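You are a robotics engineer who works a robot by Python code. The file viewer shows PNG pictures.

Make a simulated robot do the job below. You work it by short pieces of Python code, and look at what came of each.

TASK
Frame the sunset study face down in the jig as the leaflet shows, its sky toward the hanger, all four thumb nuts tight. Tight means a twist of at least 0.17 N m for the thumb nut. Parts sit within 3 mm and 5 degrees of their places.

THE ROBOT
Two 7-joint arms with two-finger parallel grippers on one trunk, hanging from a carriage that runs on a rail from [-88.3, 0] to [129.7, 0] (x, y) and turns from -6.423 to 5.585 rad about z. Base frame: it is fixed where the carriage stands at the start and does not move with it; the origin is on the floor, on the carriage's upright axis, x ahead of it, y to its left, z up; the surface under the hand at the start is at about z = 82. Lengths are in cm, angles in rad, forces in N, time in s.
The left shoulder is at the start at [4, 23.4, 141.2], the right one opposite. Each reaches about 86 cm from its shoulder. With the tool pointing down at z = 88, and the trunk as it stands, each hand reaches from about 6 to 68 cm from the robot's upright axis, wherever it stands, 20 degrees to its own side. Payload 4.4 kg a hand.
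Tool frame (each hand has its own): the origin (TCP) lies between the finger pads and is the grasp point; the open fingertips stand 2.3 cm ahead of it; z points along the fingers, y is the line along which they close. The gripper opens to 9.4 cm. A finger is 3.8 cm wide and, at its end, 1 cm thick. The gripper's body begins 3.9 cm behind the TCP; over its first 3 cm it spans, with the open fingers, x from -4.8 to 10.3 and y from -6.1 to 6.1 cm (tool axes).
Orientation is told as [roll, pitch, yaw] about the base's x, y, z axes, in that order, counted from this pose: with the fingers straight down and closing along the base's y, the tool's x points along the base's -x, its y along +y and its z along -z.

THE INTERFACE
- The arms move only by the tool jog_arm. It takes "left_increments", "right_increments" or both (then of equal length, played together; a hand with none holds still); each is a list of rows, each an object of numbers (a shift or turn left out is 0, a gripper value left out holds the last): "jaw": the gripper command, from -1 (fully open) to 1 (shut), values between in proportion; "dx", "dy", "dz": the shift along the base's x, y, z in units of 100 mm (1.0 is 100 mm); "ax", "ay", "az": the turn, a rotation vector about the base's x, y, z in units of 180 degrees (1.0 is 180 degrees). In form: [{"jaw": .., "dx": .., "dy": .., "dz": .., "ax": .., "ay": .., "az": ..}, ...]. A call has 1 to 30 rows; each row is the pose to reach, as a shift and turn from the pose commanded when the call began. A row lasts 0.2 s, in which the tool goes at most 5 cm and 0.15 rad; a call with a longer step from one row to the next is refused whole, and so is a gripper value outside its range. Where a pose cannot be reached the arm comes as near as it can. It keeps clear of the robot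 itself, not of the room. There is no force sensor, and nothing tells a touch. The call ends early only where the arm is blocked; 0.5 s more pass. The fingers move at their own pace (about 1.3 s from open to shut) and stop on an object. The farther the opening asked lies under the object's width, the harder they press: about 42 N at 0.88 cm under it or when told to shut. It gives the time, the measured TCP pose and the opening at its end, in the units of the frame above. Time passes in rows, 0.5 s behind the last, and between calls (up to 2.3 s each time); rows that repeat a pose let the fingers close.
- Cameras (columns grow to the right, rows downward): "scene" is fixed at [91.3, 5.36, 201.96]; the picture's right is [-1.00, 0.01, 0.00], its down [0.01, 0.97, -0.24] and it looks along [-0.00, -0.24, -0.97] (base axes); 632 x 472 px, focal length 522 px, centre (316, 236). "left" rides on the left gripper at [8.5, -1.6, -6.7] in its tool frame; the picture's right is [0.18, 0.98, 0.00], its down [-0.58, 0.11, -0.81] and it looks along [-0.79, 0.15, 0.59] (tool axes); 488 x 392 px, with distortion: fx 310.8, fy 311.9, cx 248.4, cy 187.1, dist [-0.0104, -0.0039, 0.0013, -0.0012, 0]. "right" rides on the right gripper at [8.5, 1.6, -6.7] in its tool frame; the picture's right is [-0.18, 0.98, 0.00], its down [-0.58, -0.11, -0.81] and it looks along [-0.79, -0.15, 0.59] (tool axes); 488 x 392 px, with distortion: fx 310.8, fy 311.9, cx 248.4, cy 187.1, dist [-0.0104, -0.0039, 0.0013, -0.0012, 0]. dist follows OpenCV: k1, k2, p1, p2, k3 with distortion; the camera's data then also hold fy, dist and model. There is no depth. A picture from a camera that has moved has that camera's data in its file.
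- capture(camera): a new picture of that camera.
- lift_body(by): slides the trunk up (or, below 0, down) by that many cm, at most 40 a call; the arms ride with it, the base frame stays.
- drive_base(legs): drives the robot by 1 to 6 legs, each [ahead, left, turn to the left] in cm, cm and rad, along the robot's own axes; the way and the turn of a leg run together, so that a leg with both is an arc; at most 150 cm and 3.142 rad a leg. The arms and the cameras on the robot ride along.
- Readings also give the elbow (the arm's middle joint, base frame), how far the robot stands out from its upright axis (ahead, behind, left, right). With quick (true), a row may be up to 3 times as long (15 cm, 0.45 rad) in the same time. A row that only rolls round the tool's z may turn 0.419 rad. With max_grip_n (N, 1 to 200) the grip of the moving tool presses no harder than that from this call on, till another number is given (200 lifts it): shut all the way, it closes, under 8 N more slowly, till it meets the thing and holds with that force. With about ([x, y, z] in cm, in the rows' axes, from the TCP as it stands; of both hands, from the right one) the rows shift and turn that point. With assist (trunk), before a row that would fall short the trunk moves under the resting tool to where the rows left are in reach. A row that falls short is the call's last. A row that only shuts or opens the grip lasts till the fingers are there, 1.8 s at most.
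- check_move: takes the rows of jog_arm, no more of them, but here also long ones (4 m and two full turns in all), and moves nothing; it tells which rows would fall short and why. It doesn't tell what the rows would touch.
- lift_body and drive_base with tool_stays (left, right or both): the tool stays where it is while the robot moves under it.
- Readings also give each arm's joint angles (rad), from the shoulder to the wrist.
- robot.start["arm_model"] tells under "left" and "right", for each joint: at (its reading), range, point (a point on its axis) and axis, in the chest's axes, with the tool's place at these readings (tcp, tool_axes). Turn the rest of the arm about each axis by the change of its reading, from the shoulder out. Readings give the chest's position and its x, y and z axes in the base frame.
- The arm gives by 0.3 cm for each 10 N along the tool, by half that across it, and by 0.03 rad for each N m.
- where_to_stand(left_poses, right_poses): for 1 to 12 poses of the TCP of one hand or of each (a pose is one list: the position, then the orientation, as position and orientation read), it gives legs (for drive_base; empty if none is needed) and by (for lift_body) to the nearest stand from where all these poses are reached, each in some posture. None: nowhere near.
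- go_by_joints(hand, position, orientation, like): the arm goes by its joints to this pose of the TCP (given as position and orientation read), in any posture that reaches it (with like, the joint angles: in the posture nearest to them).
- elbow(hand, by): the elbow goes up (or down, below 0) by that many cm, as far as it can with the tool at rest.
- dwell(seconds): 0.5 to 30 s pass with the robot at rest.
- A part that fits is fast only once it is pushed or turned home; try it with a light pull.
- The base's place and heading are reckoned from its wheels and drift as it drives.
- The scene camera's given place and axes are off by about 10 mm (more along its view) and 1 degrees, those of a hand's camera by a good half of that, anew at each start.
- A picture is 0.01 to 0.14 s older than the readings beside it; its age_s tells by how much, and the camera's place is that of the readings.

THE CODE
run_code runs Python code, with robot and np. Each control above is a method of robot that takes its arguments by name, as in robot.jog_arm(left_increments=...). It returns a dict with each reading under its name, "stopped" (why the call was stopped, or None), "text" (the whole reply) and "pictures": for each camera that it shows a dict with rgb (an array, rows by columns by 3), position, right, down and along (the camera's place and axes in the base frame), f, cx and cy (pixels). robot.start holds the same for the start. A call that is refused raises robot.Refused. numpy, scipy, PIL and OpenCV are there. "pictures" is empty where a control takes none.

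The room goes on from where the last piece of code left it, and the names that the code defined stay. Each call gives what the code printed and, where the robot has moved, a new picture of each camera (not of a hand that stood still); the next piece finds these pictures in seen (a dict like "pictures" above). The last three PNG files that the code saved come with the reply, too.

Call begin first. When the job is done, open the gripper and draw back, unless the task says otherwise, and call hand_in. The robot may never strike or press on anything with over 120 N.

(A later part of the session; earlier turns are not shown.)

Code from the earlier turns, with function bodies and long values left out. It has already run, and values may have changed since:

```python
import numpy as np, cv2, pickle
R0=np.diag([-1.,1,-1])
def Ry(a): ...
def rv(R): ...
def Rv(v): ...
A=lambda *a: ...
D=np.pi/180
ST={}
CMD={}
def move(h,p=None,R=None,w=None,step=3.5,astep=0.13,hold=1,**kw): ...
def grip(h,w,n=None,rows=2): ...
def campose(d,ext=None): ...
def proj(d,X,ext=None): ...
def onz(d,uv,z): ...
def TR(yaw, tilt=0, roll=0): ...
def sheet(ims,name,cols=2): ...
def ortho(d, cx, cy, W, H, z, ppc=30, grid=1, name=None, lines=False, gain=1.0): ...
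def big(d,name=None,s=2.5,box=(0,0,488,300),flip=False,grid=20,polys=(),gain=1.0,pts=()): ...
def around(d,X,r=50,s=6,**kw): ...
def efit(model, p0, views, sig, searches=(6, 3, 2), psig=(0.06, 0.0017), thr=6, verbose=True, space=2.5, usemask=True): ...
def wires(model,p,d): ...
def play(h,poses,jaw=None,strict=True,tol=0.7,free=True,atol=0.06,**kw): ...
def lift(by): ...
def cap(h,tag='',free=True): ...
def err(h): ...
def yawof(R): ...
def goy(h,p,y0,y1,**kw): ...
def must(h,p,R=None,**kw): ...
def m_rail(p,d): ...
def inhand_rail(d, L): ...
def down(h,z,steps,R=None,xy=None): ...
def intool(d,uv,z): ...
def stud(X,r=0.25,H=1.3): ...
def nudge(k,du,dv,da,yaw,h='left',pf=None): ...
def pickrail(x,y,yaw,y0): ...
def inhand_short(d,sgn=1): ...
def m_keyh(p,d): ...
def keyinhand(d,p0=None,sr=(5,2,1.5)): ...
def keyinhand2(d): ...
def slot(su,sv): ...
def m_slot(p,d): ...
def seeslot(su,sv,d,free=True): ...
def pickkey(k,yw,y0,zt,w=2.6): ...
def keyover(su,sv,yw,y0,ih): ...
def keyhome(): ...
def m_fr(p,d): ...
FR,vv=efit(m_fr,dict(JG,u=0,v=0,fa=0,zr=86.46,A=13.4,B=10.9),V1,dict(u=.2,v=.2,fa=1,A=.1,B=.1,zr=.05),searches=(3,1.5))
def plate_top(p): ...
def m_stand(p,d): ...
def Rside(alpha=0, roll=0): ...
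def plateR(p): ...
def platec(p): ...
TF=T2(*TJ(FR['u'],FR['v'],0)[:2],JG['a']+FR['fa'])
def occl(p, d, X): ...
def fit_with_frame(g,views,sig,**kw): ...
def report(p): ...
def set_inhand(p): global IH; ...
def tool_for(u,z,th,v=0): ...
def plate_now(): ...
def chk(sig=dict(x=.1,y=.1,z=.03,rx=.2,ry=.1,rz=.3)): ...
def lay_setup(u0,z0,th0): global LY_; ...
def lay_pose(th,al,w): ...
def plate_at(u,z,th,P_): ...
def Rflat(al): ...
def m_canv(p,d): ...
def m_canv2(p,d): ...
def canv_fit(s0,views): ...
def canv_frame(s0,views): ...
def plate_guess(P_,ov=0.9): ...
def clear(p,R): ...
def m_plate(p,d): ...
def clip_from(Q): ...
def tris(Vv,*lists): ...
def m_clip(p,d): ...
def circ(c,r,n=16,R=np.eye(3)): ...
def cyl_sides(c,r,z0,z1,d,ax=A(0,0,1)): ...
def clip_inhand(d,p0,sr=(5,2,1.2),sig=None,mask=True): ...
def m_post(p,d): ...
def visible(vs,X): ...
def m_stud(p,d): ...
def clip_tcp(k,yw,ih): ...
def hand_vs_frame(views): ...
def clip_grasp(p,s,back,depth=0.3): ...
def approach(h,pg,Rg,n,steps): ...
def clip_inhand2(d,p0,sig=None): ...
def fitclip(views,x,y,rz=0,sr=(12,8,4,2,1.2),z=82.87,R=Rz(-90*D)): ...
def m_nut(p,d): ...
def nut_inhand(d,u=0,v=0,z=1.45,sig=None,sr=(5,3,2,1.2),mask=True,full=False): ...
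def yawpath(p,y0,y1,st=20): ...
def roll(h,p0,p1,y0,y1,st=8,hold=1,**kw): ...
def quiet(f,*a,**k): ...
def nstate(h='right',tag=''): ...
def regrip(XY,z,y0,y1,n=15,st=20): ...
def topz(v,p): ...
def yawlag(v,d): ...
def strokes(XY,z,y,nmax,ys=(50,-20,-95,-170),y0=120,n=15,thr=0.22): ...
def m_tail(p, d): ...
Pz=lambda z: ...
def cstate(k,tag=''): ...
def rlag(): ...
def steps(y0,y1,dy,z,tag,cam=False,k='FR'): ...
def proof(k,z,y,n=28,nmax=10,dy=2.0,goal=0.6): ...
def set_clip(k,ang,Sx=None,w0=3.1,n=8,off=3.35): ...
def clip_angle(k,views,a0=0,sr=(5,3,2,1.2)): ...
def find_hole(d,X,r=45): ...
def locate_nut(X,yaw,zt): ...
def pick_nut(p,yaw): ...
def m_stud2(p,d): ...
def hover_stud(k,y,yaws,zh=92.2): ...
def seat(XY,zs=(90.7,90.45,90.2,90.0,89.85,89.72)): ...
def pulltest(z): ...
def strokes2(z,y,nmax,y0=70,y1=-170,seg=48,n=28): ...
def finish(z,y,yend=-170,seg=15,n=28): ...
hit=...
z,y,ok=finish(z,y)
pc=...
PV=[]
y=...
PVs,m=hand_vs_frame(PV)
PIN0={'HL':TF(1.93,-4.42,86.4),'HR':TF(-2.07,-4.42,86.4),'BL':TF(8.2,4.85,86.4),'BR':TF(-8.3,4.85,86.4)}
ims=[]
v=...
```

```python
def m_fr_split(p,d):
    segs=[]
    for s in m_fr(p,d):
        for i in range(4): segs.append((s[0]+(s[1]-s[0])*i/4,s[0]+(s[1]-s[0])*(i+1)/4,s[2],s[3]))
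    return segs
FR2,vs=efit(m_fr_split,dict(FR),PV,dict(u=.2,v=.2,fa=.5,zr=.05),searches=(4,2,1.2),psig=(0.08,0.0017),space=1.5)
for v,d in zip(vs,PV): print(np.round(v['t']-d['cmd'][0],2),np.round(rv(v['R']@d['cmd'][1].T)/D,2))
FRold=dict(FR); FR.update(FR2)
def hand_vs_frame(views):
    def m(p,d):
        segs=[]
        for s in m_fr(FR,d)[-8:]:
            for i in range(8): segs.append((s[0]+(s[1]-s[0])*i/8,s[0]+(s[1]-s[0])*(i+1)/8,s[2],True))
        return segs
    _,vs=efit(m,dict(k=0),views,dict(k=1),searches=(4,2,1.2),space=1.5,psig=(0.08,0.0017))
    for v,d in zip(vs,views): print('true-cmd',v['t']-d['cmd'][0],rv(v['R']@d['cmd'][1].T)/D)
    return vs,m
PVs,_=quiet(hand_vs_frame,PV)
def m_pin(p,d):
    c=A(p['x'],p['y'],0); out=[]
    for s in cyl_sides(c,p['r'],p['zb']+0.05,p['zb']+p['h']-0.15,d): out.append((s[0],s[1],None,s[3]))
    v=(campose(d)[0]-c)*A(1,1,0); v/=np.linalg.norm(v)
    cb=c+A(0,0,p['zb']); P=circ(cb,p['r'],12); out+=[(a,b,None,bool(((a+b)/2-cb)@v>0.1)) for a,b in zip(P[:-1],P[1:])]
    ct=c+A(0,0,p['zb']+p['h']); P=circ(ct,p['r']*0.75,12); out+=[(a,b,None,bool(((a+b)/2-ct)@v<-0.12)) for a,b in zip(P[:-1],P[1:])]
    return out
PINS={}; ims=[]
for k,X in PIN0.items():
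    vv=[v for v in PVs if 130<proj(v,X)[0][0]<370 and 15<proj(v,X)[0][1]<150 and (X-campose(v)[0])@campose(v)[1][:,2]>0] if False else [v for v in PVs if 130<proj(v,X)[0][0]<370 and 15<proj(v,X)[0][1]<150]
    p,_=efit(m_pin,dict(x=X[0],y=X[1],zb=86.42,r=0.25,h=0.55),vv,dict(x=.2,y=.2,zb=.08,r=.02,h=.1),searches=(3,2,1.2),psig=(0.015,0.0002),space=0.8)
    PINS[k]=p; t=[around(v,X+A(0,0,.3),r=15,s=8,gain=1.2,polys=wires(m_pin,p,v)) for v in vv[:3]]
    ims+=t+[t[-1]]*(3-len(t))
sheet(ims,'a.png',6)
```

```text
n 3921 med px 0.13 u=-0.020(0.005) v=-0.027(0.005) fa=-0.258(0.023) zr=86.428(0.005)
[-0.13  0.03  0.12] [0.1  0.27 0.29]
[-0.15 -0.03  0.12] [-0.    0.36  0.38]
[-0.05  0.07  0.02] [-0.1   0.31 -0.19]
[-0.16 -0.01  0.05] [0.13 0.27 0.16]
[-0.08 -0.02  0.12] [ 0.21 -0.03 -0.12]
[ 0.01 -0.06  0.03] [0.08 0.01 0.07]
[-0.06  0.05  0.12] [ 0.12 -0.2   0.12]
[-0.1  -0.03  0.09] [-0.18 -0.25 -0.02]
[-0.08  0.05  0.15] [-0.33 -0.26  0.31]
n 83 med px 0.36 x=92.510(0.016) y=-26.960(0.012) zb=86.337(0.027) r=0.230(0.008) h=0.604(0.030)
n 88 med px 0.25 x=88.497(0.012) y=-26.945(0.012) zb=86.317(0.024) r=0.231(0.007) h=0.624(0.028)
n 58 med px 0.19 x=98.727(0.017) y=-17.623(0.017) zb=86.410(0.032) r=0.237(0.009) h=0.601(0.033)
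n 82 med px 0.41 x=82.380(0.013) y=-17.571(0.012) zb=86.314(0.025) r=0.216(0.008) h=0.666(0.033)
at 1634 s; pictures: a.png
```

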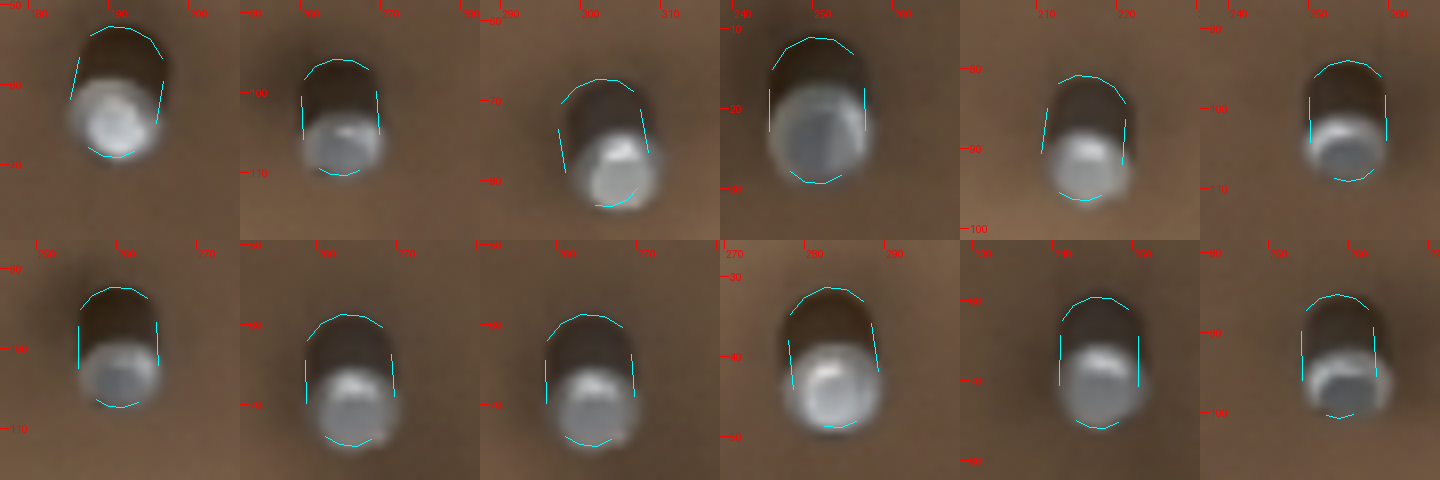

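```python
cur=CMD['right'][0]; roll('right',cur,A(80,-18,96),y,-90,hold=0)
grip('right',3.0)
X=A(48.9,-27.2,83.3)
must('right',A(55,-24,96),TR(-90))
BV=[]
for P,RR in [(A(48.9,-26,91),TR(-90)),(A(48.9,-25,87.6),TR(-90,-12)),(A(48.9,-27.2,89),TR(-40)),(A(48.9,-27.2,89),TR(-140))]:
    must('right',P,RR,hold=2); BV.append(cap('right'))
sheet([around(v,X,r=40,s=6,gain=2.0) for v in BV],'a.png',4)
```

```text
at 1648 s; pictures: scene, right, a.png
```

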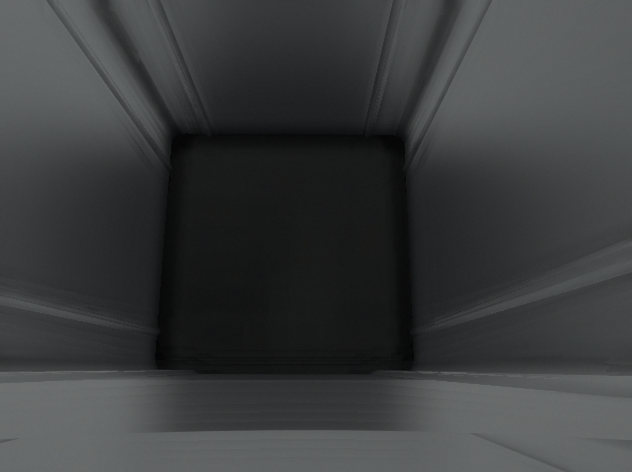

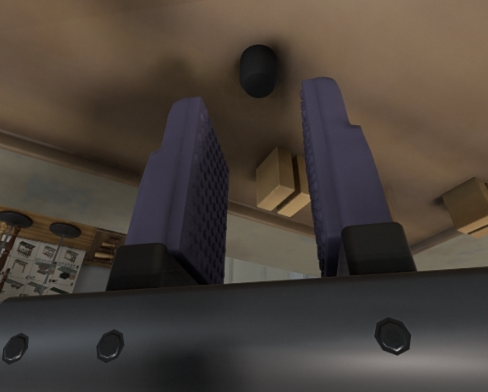

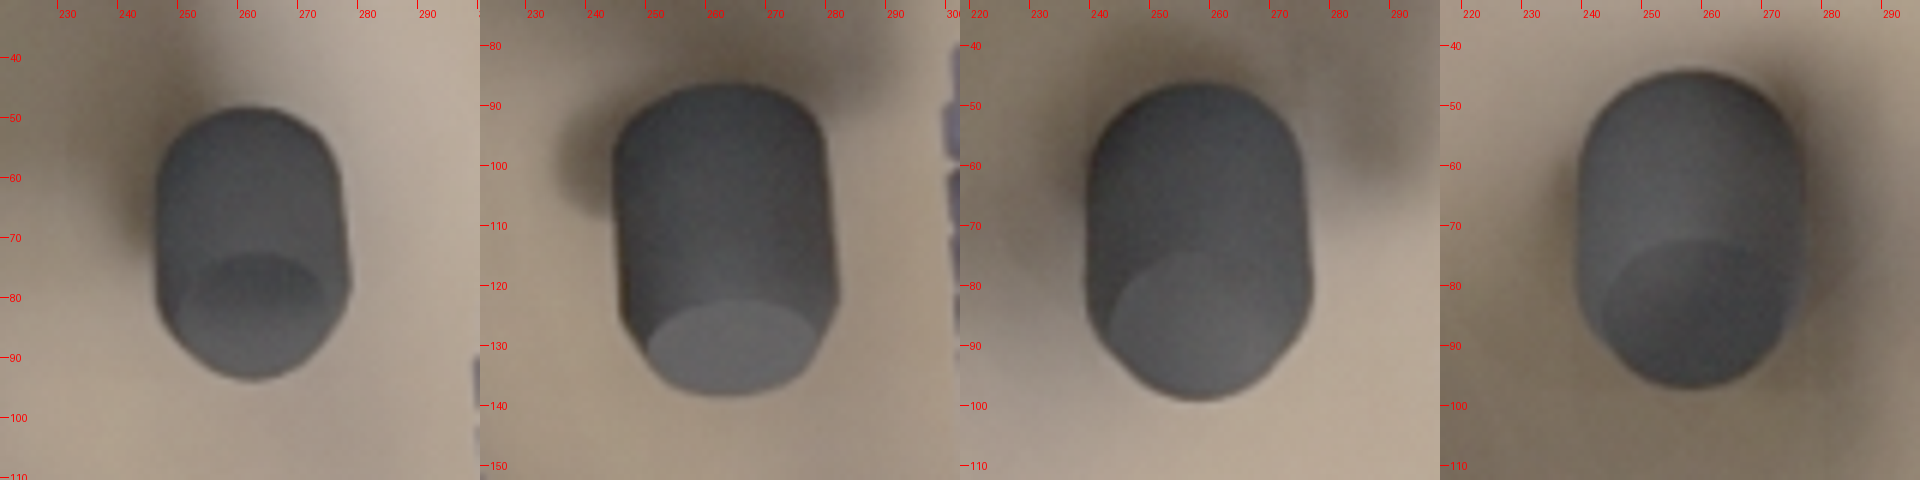

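```python
def m_bump(p,d):
    Rm=p.get('Rm',np.eye(3))@Rv(A(p.get('rx',0),p.get('ry',0),0)*D); ax=Rm[:,2]
    cb=A(p['x'],p['y'],p['z']); out=[]
    if p.get('sides',1): out+=[(s[0],s[1],None,s[3]) for s in cyl_sides(cb,p['r'],0.1,p['h']-0.5,d,ax)]
    v=campose(d)[0]-cb; v=v-ax*(v@ax); v/=np.linalg.norm(v)
    P=circ(cb,p['r']*1.004,24,Rm); out+=[(a,b,None,bool(((a+b)/2-cb)@v>p.get('cut',0.25))) for a,b in zip(P[:-1],P[1:])]
    ct=cb+ax*p['h']; P=circ(ct,p['rt']*1.004,24,Rm); out+=[(a,b,None,bool(((a+b)/2-ct)@v<-0.25)) for a,b in zip(P[:-1],P[1:])]
    return out
p,vs=efit(m_bump,dict(x=48.9,y=-27.2,z=82.55,r=0.79,rt=0.6,h=1.7),BV,dict(x=.3,y=.3,z=.1,r=.1,rt=.1,h=.3),searches=(6,4,2,1.2),psig=(0.04,0.002),space=1.0)
sheet([around(v,X,r=40,s=6,gain=2.0,polys=wires(m_bump,p,v)) for v in vs],'a.png',4); BMP=p
```

```text
n 334 med px 0.06 x=48.919(0.022) y=-27.233(0.034) z=82.488(0.046) r=0.794(0.005) rt=0.603(0.015) h=1.690(0.023)
at 1648 s; pictures: a.png
```

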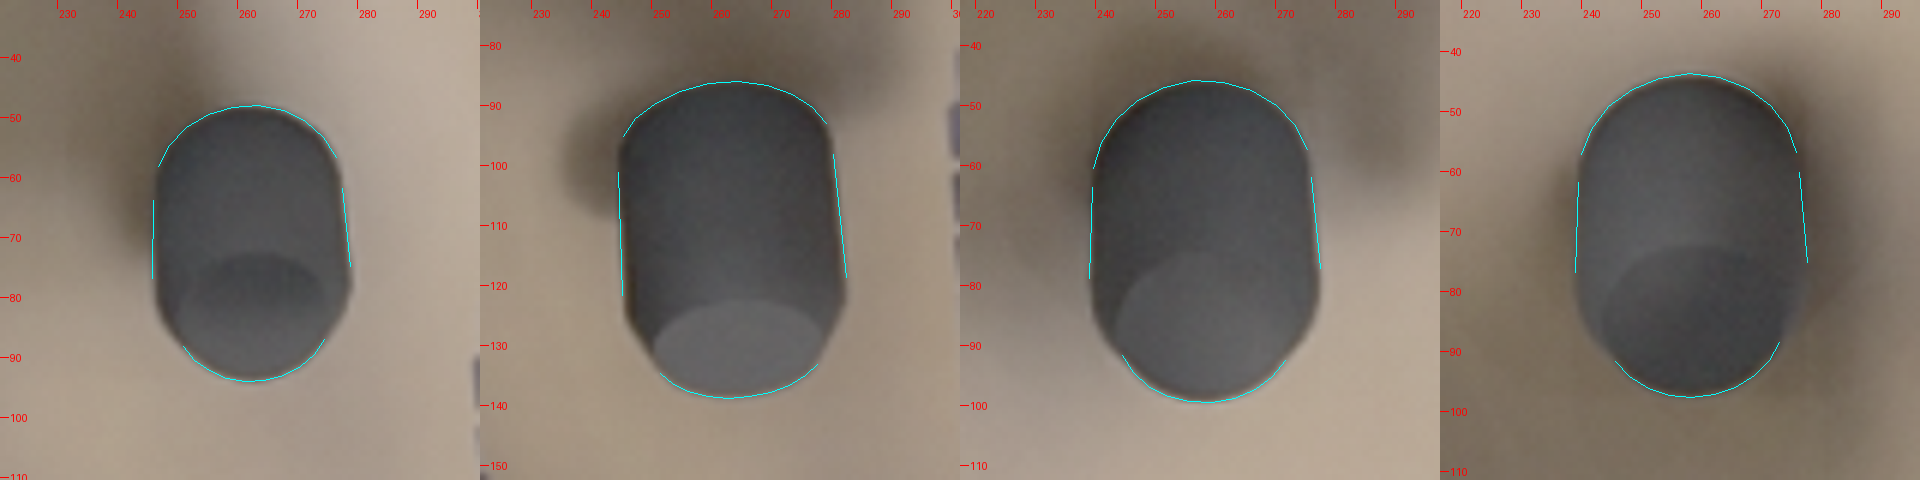

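```python
BMP0=dict(r=0.794,rt=0.603,h=1.69)
def bump_inhand(d,u=0,v=0,z=2.95,sig=None,sr=(5,3,2,1.2),sides=1,mask=True,a=0):
    def m(p,dd):
        Rl=d['R']@R0; c=d['t']+Rl@A(p['u'],p['v'],-p['z'])
        return m_bump(dict(BMP0,x=c[0],y=c[1],z=c[2],Rm=Rl@Ry(p['a']*D),sides=sides),dd)
    p,_=efit(m,dict(u=u,v=v,z=z,a=a),[d],sig or dict(u=.3,v=.3,z=.08),searches=sr,psig=(1e-4,1e-6),space=0.8,usemask=mask); return p,wires(m,p,d)
def pick_bump(p,yaw):
    Rn=TR(yaw); pn=A(p['x'],p['y'],p['z']+2.92)
    must('right',pn+A(0,0,2.5),Rn,hold=1); move('right',pn+A(0,0,1),Rn,step=1.0,hold=0); move('right',pn,Rn,step=0.6,hold=2)
    d=cap('right',free=False); q,w=bump_inhand(d); im1=big(d,None,5,box=(200,60,320,200),polys=w,gain=2)
    if abs(q['v'])>0.3 or abs(q['u'])>0.3: print('off'); im1.save('a.png'); return None
    if abs(q['v'])>0.06:
        pn=pn+(Rn@R0)[:,1]*q['v']; move('right',pn,Rn,step=0.5,hold=2)
    grip('right',0,n=8); print('w',ST['right_grip_width'])
    move('right',pn+A(0,0,4),Rn,step=1.0,hold=2)
    d=cap('right'); q2,w=bump_inhand(d,u=q['u'],z=q['z'],sides=0,mask=False,sig=dict(u=.3,v=.1,z=.05))
    sheet([im1,big(d,None,5,box=(200,60,320,200),polys=w,gain=2)],'a.png',2); return q2
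IHB=pick_bump(BMP,-90)
```

```text
n 46 med px 0.07 u=-0.105(0.077) v=0.066(0.011) z=2.966(0.065)
w 1.52
n 99 med px 0.07 u=-0.031(0.019) v=-0.012(0.007) z=2.975(0.020)
at 1656 s; pictures: scene, right, a.png
```

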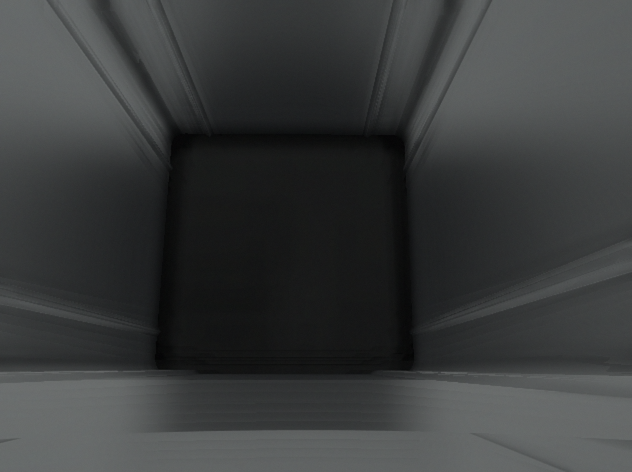

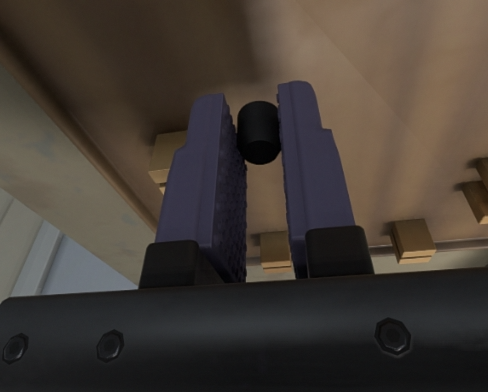

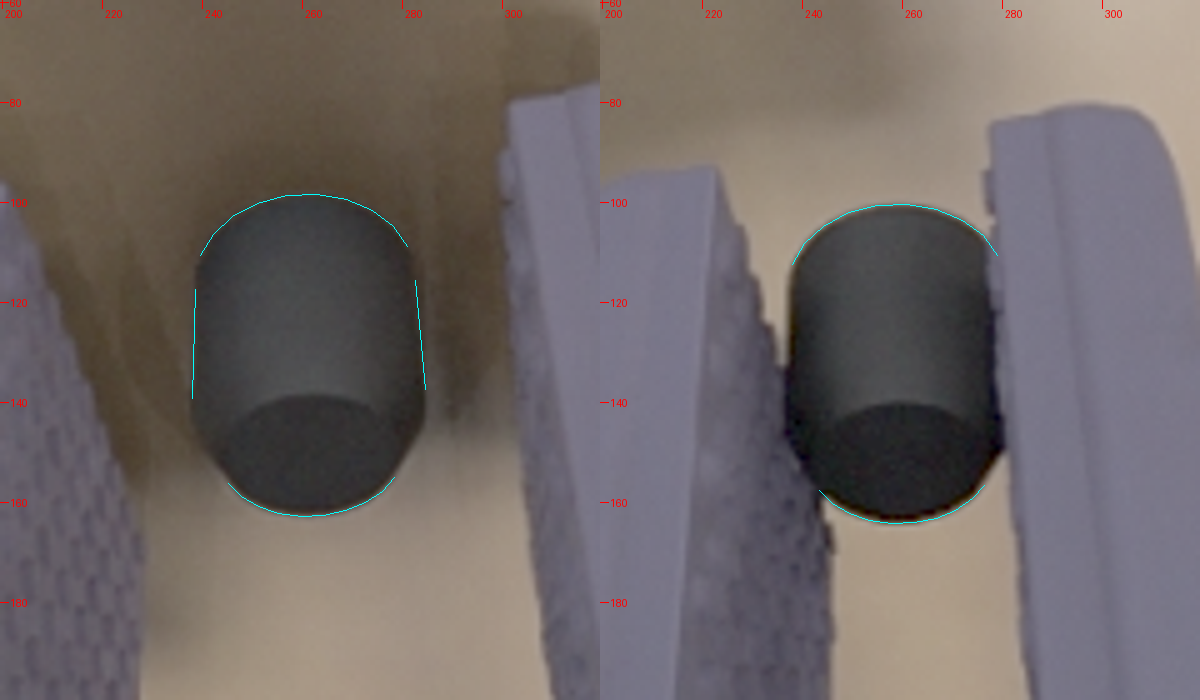

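```python
def hover_pin(k,y,yaws,zh=91.6):
    S=PINS[k]; P=A(S['x'],S['y'],zh); must('right',P+A(0,0,3),TR(y)); move('right',P,step=1,hold=0); DV=[]
    for y1 in yaws:
        roll('right',P,P,y,y1,hold=2); y=y1; DV.append(cap('right'))
    vs,m=hand_vs_frame(DV)
    p,_=efit(m_pin,dict(S,zb=86.35,h=0.6,r=0.235),vs,dict(x=.15,y=.15,zb=0.03),searches=(3,2,1.2),psig=(0.01,0.0002),space=0.8)
    sheet([around(v,A(S['x'],S['y'],86.7),r=25,s=8,gain=1.4,polys=wires(m_pin,p,v)) for v in vs],'a.png',3)
    return y,vs,p
must('right',A(65,-22,96),TR(-90))
y,vs,pp=hover_pin('BR',-90,(0,-170,-90))
```

```text
n 1041 med px 0.12 k=0.000(1.000)
true-cmd [-0.056 -0.078  0.051] [0.144 0.228 0.174]
true-cmd [-0.028 -0.022  0.087] [-0.139  0.012  0.04 ]
true-cmd [-0.018  0.007  0.064] [0.38  0.196 0.118]
n 55 med px 0.51 x=82.392(0.011) y=-17.621(0.012) zb=86.384(0.015)
at 1671 s; pictures: scene, right, a.png
```

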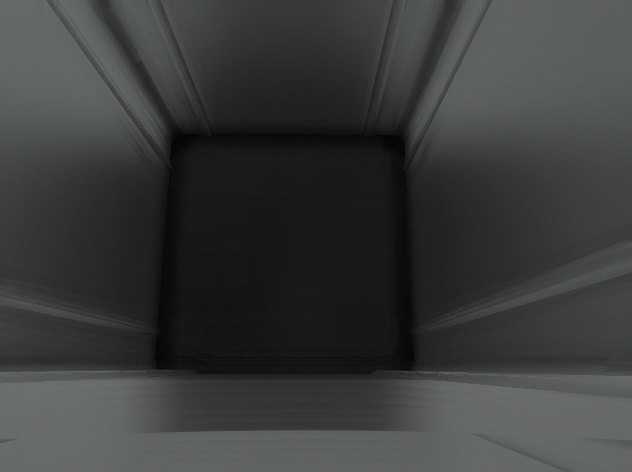

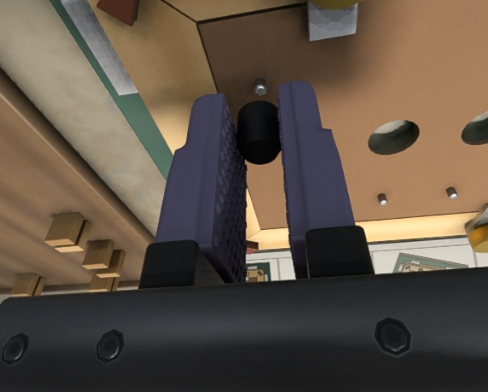

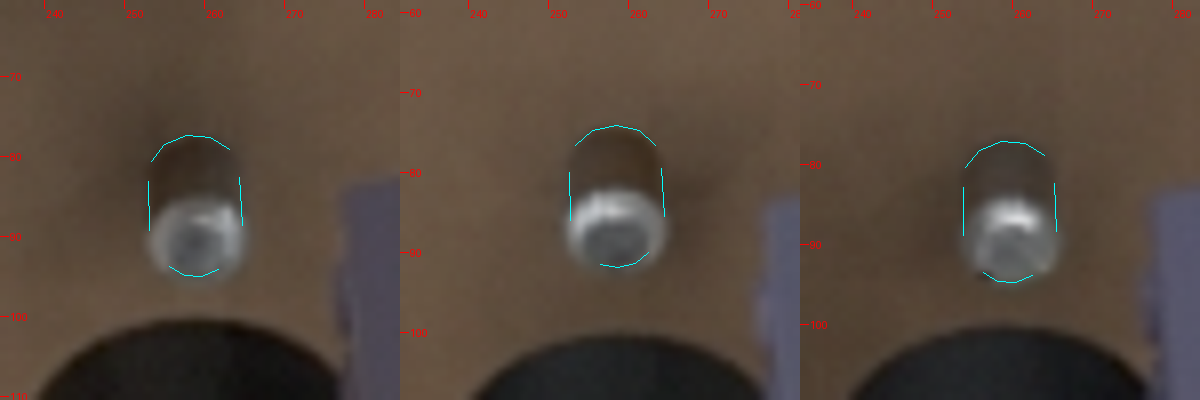

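```python
def bstate(tag=''):
    d=cap('right',free=False); vs,m=quiet(hand_vs_frame,[d]); v=vs[0]
    p,w=quiet(bump_inhand,d,u=IHB['u'],v=IHB['v'],z=IHB['z'],sides=0,mask=False,sig=dict(u=.1,v=.05,z=.2),sr=(6,4,2,1.2))
    B=v['t']+(v['R']@R0)@A(p['u'],p['v'],-p['z'])
    print(tag,'z cmd %.2f'%d['cmd'][0][2],'t-c',np.round(v['t']-d['cmd'][0],2),'in hand %.2f %.2f %.2f'%(p['u'],p['v'],p['z']),'base',np.round(B,2),'w',ST['right_grip_width'],'read',err('right')[0])
    return d,v,p,w,B
XY=A(82.44,-17.66)
for z in (90.3,89.95,89.75,89.6,89.45,89.3,89.15):
    move('right',Pz(z),step=0.6,hold=2,free=False); d,v,p,w,B=bstate()
    if v['t'][2]-z>0.25 or abs(p['z']-IHB['z'])>0.1: break
big(d,'a.png',5,box=(200,60,320,200),polys=w,gain=2)
```

```text
z cmd 90.30 t-c [ 0.02 -0.06  0.08] in hand -0.05 -0.01 2.96 base [ 82.44 -17.65  87.42] w 1.52 read [ 0.01 -0.08  0.08]
 z cmd 89.95 t-c [-0.   -0.07  0.12] in hand -0.06 -0.01 2.96 base [ 82.42 -17.66  87.11] w 1.52 read [-0.01 -0.16  0.1 ]
 z cmd 89.75 t-c [-0.01 -0.07  0.15] in hand -0.06 -0.01 2.95 base [ 82.41 -17.65  86.94] w 1.52 read [ 0.01 -0.15  0.05]
 z cmd 89.60 t-c [-0.02 -0.07  0.14] in hand -0.06 -0.01 2.94 base [ 82.4  -17.65  86.8 ] w 1.52 read [-0.07 -0.17  0.13]
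 z cmd 89.45 t-c [-0.01 -0.07  0.14] in hand -0.07 -0.01 2.94 base [ 82.41 -17.64  86.65] w 1.52 read [-0.01 -0.12  0.12]
 z cmd 89.30 t-c [-0.02 -0.07  0.12] in hand -0.07 -0.01 2.93 base [ 82.4  -17.64  86.49] w 1.52 read [-0.01 -0.09  0.06]
 z cmd 89.15 t-c [-0.03 -0.04  0.18] in hand -0.07 -0.01 2.94 base [ 82.39 -17.61  86.39] w 1.52 read [-0.01  0.    0.14]
at 1676 s; pictures: scene, right, a.png
```

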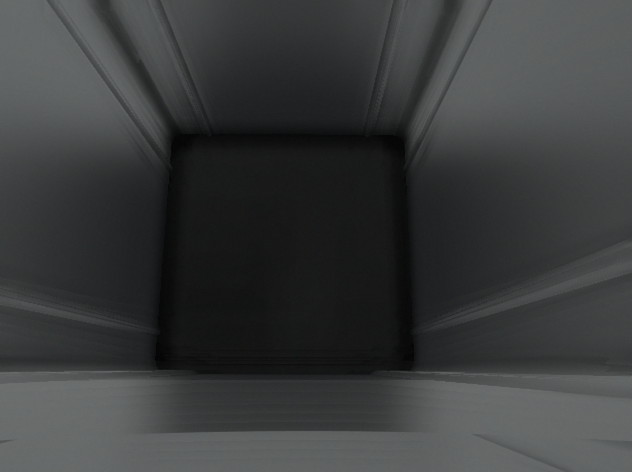

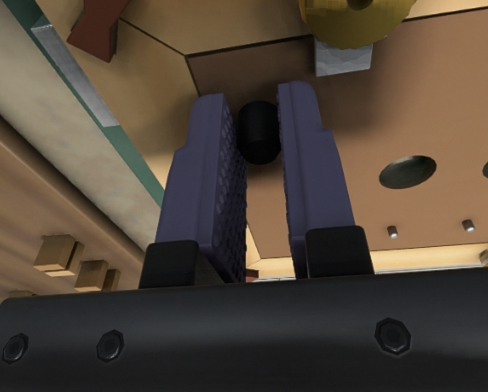

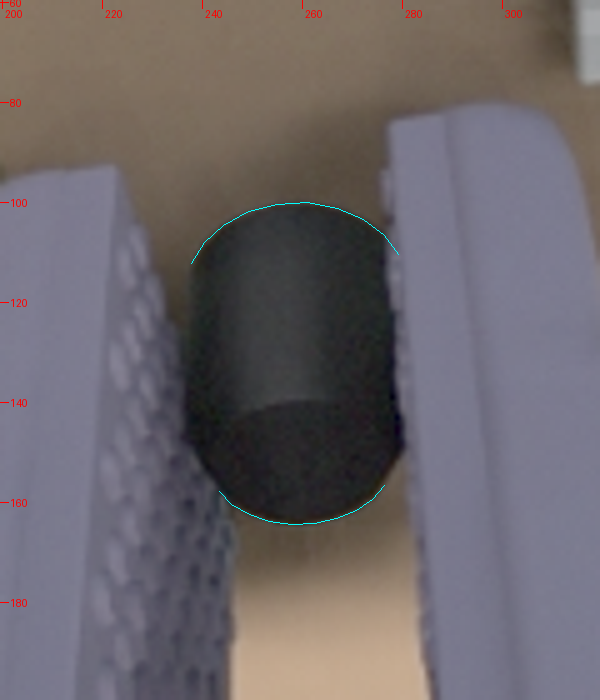

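```python
for z in (89.0,88.85,89.2,89.33,89.42):
    move('right',Pz(z),step=0.6,hold=2,free=False); d,v,p,w,B=bstate()
move('right',Pz(89.1),step=0.6,hold=2,free=False); d,v,p,w,B=bstate('back')
```

```text
z cmd 89.00 t-c [-0.03 -0.04  0.32] in hand -0.08 -0.01 2.93 base [ 82.39 -17.61  86.39] w 1.52 read [-0.01  0.    0.28]
 z cmd 88.85 t-c [-0.03 -0.06  0.39] in hand -0.09 -0.01 2.86 base [ 82.39 -17.62  86.38] w 1.52 read [-0.04 -0.08  0.31]
 z cmd 89.20 t-c [-0.02 -0.06  0.07] in hand -0.08 -0.01 2.86 base [ 82.39 -17.62  86.41] w 1.52 read [-0.04 -0.08 -0.01]
 z cmd 89.33 t-c [-0.01 -0.04 -0.02] in hand -0.08 -0.01 2.86 base [ 82.4  -17.6   86.46] w 1.52 read [ 0.    0.02 -0.09]
 z cmd 89.42 t-c [0.   0.02 0.  ] in hand -0.09 -0.01 2.85 base [ 82.42 -17.53  86.57] w 1.52 read [ 0.11 -0.1  -0.1 ]
back z cmd 89.10 t-c [-0.01 -0.05  0.17] in hand -0.08 -0.01 2.86 base [ 82.41 -17.62  86.41] w 1.52 read [ 0.07 -0.14  0.13]
at 1680 s; pictures: scene
```

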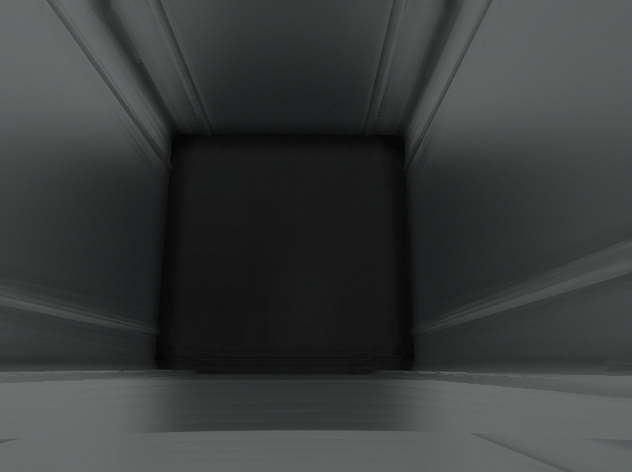

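```python
move('right',Pz(88.9),step=0.6,hold=2,free=False); d,v,p,w,B=bstate('push')
move('right',Pz(89.15),step=0.6,hold=1,free=False)
grip('right',2.4); move('right',Pz(93),step=1.2,hold=0)
grip('right',9.3)
Rs=TR(0,-35); ps=A(79.5,-19.2,91.0)
print(clear(ps,Rs))
must('right',A(78,-19,98),TR(-45,-15)); must('right',ps+A(0,0,5),Rs); must('right',ps,Rs,hold=2)
s1=cap('right'); vs1,m=hand_vs_frame([s1])
p,_=efit(m_bump,dict(BMP0,x=82.4,y=-17.61,z=86.38),vs1,dict(x=.02,y=.1,z=.1),searches=(4,2,1.2),psig=(0.001,0.0001),space=0.8)
around(vs1[0],A(82.4,-17.6,87),r=50,s=9,gain=1.5).save('a.png')
```

```text
push z cmd 88.90 t-c [-0.01 -0.06  0.35] in hand -0.08 -0.01 2.86 base [ 82.41 -17.63  86.39] w 1.52 read [ 0.07 -0.14  0.32]
0.5261550690683379
n 704 med px 0.14 k=0.000(1.000)
true-cmd [-0.149  0.047  0.087] [ 0.127  0.073 -0.303]
n 143 med px 0.11 x=82.410(0.017) y=-17.643(0.004) z=86.420(0.008)
at 1690 s; pictures: scene, right, a.png
```

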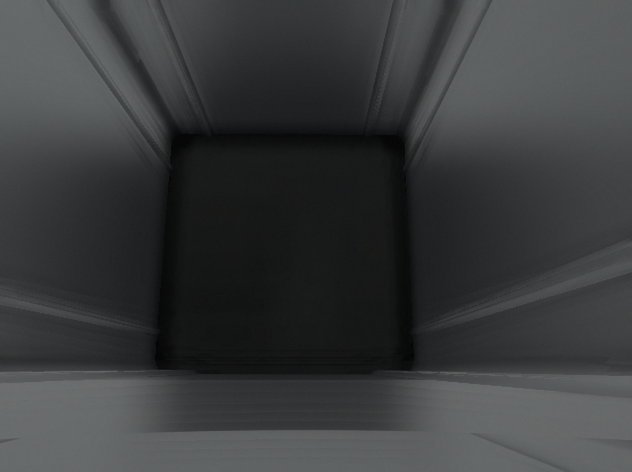

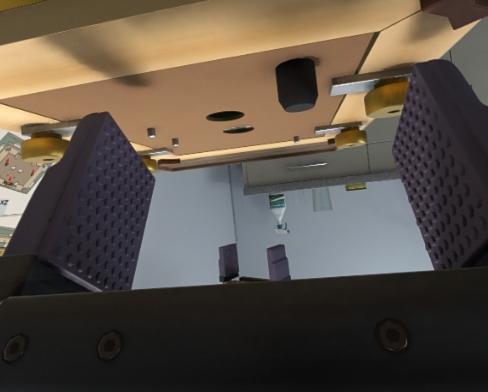

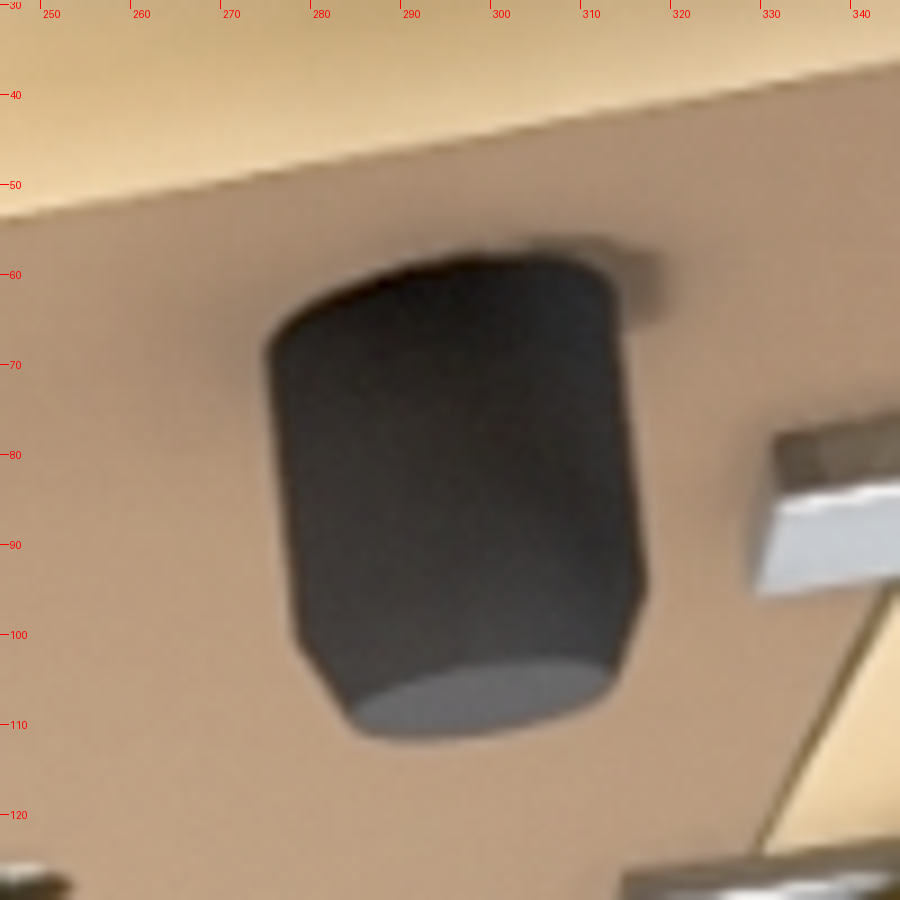

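```python
must('right',ps+A(0,0,5),Rs); grip('right',2.6)
must('right',A(70,-14,96),TR(-45,-10))
BV=[]; X=A(61.8,-9.8,83.3)
for P,RR in [(A(61.8,-9.5,91),TR(-90)),(A(61.8,-9.8,89),TR(0))]:
    must('right',P,RR,hold=2); BV.append(cap('right'))
big(BV[0],'a.png',2); ortho(BV[1],62,-10,14,12,82.52,ppc=50,name='b.png')
```

```text
at 1703 s; pictures: scene, right, a.png, b.png
```

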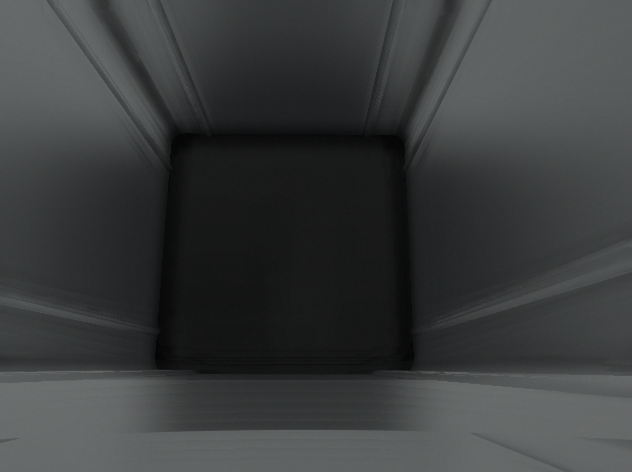

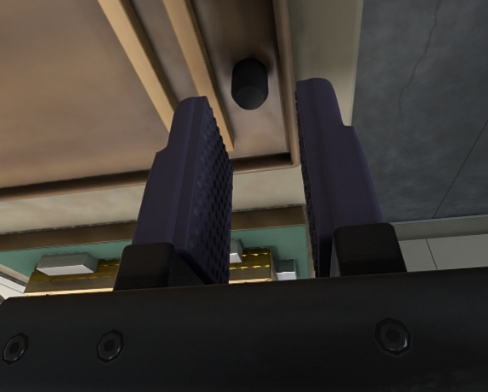

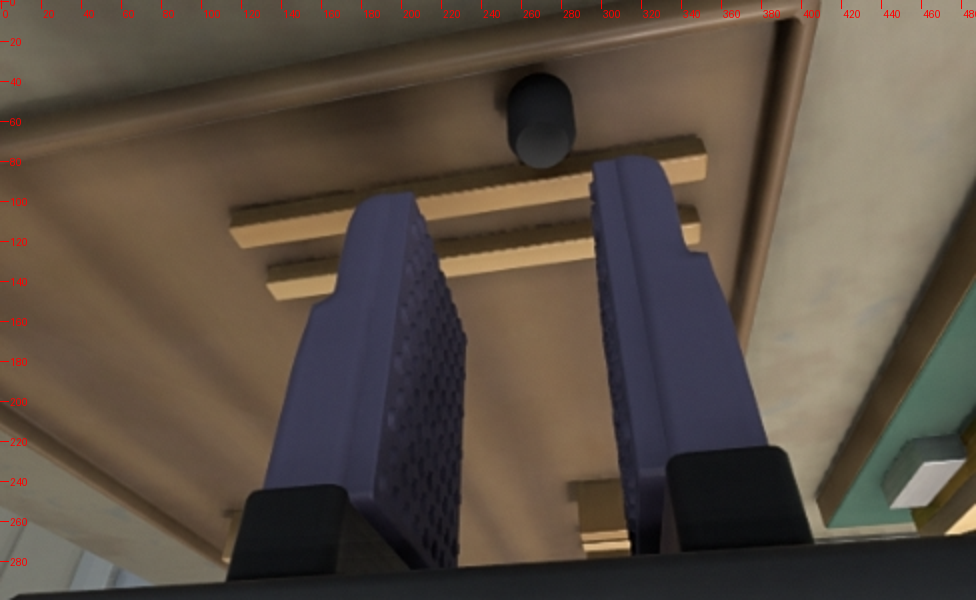

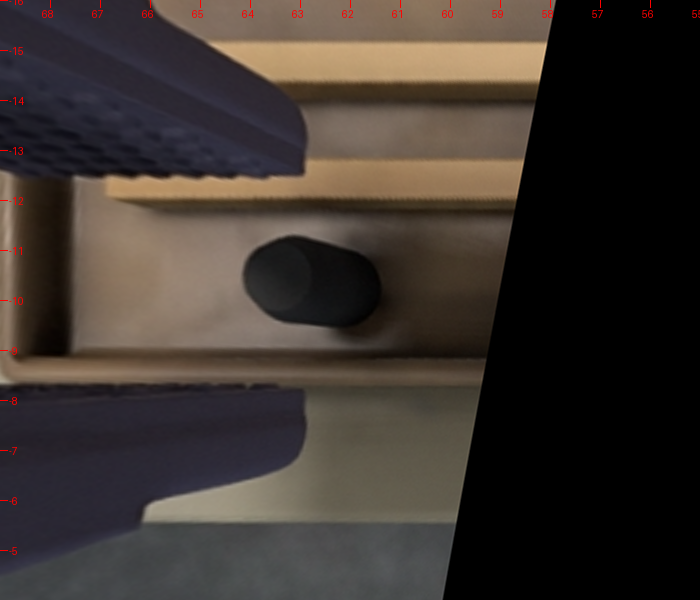

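```python
p,vs=efit(m_bump,dict(BMP0,x=62.2,y=-10.25,z=82.5),BV,dict(x=.3,y=.3,z=.05),searches=(6,4,2,1.2),psig=(0.04,0.002),space=1.0); B2=p
a=vs[0]
big(a,'a.png',8,box=(240,10,380,110),gain=1.5)
b0=onz(a,(347.5,67),82.5); print(b0)
for zz in (82.9,83.0,83.1,83.2,83.3): print(zz,proj(a,A(b0[0],b0[1],zz)))
for yy in (-8.3,-8.5,-8.7,-8.9,-9.1): print(yy,proj(vs[1],A(62.2,yy,83.5)),proj(vs[1],A(62.2,yy,82.5)))
big(vs[1],'b.png',8,box=(190,30,330,130),gain=1.5)
```

```text
n 174 med px 0.08 x=62.207(0.032) y=-10.255(0.032) z=82.498(0.032)
[ 66.028 -11.788  82.5  ]
82.9 [[349.014  71.608]]
83.0 [[349.4    72.783]]
83.1 [[349.788  73.966]]
83.2 [[350.18   75.159]]
83.3 [[350.574  76.361]]
-8.3 [[294.992  80.416]] [[292.985  66.618]]
-8.5 [[290.221  81.168]] [[288.427  67.367]]
-8.7 [[285.471  81.919]] [[283.888  68.114]]
-8.9 [[280.742  82.666]] [[279.368  68.858]]
-9.1 [[276.034  83.412]] [[274.866  69.6  ]]
at 1703 s; pictures: a.png, b.png
```

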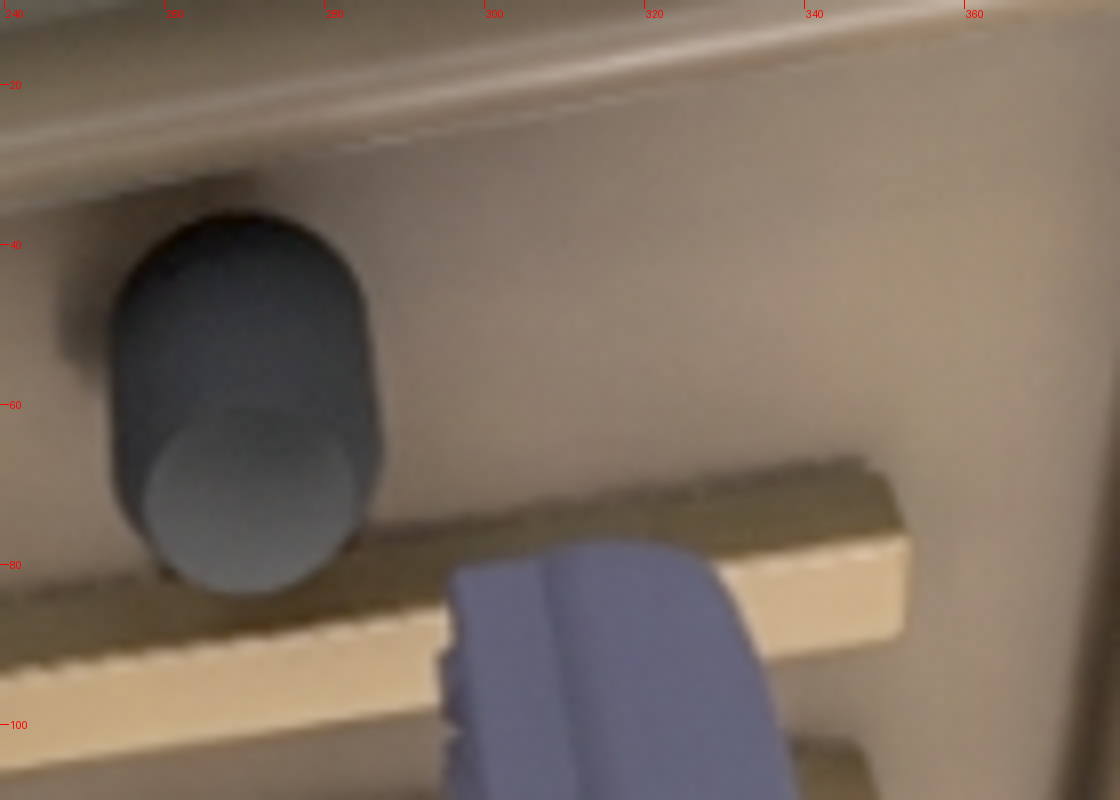

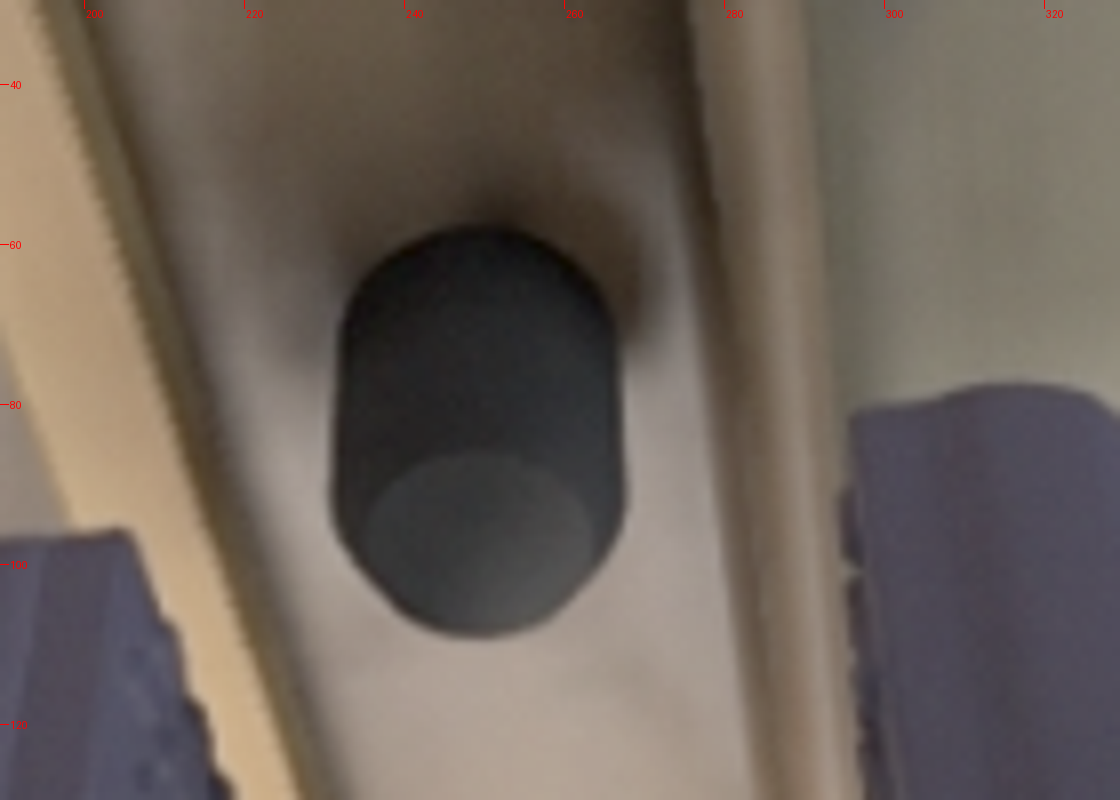

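```python
Rn=TR(-90); pn=A(B2['x']+0.03,B2['y']-0.7,85.58)
cur=CMD['right'][0]; roll('right',cur,pn+A(0,0,3.2),0,-90,hold=1)
approach('right',pn,Rn,A(0,0,1),(1.2,0.5,0.15,0))
d=cap('right',free=False); q,w=bump_inhand(d,u=-0.7,z=3.1); im1=big(d,None,5,box=(200,40,320,180),polys=w,gain=2)
if abs(q['v'])<0.3:
    if abs(q['v'])>0.06:
        pn=pn+(Rn@R0)[:,1]*q['v']; move('right',pn,Rn,step=0.5,hold=2)
    grip('right',0,n=8); print('w',ST['right_grip_width'])
    move('right',pn+A(0,0,4),Rn,step=1.0,hold=1)
    must('right',A(62,-20,93),Rn,hold=2)
    d=cap('right'); IHB,w=bump_inhand(d,u=q['u'],z=q['z'],sides=0,mask=False,sig=dict(u=.3,v=.1,z=.05))
sheet([im1,big(d,None,5,box=(200,40,320,180),polys=w,gain=2)],'a.png',2)
```

```text
1.2 [-0.077  0.085  0.16 ] along n 0.16 [ 0.172  0.057 -0.069]
0.5 [-0.027  0.035  0.12 ] along n 0.12 [ 0.172  0.057 -0.069]
0.15 [ 0.013 -0.115  0.15 ] along n 0.15 [ 0.172  0.057 -0.069]
0 [-0.117  0.015  0.08 ] along n 0.08 [ 0.172  0.057 -0.069]
n 55 med px 0.32 u=-1.090(0.026) v=0.098(0.023) z=2.734(0.031)
w 1.5
n 103 med px 0.30 u=-0.718(0.018) v=0.000(0.006) z=3.078(0.022)
at 1714 s; pictures: scene, right, a.png
```

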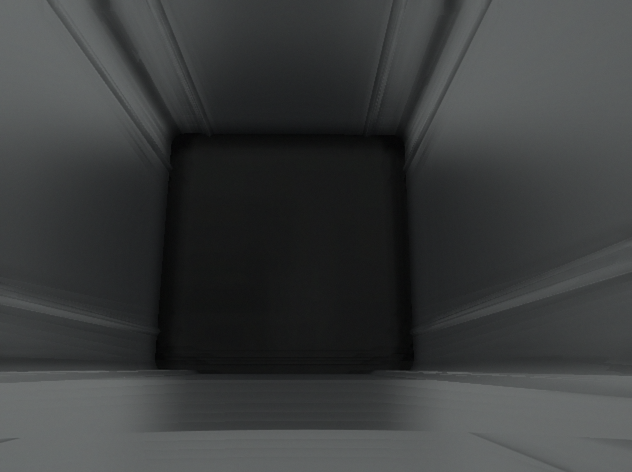

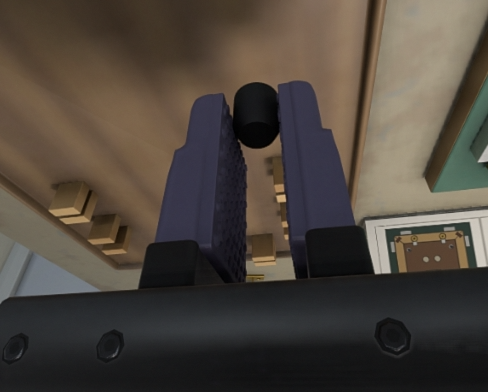

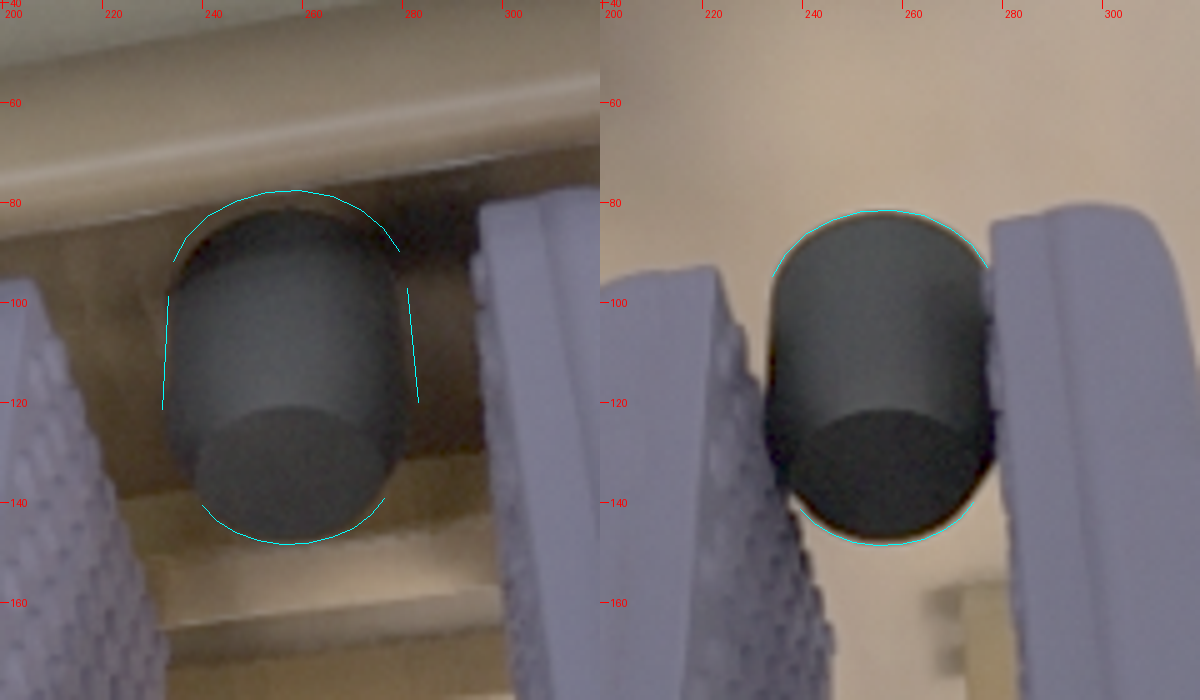

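```python
IHB,w=bump_inhand(d,u=-0.68,z=3.14,sides=0,mask=False,sig=dict(u=.3,v=.1,z=.08))
must('right',A(70,-19,96),TR(-90))
y,vs,pp=hover_pin('BL',-90,(0,-170,-90),zh=92.3)
d=cap('right'); q,w=bump_inhand(d,u=IHB['u'],z=IHB['z'],sides=0,mask=False,sig=dict(u=.3,v=.1,z=.08))
```

```text
n 102 med px 0.08 u=-0.651(0.017) v=-0.009(0.006) z=3.163(0.020)
n 1119 med px 0.11 k=0.000(1.000)
true-cmd [-0.154  0.043  0.188] [ 0.099 -0.028 -0.225]
true-cmd [-0.143  0.049  0.109] [-0.217 -0.42   0.165]
true-cmd [-0.066  0.041  0.066] [-0.063 -0.149  0.371]
n 75 med px 0.25 x=98.766(0.010) y=-17.655(0.010) zb=86.366(0.015)
n 102 med px 0.06 u=-0.660(0.017) v=-0.008(0.006) z=3.158(0.020)
at 1730 s; pictures: scene, right, a.png
```

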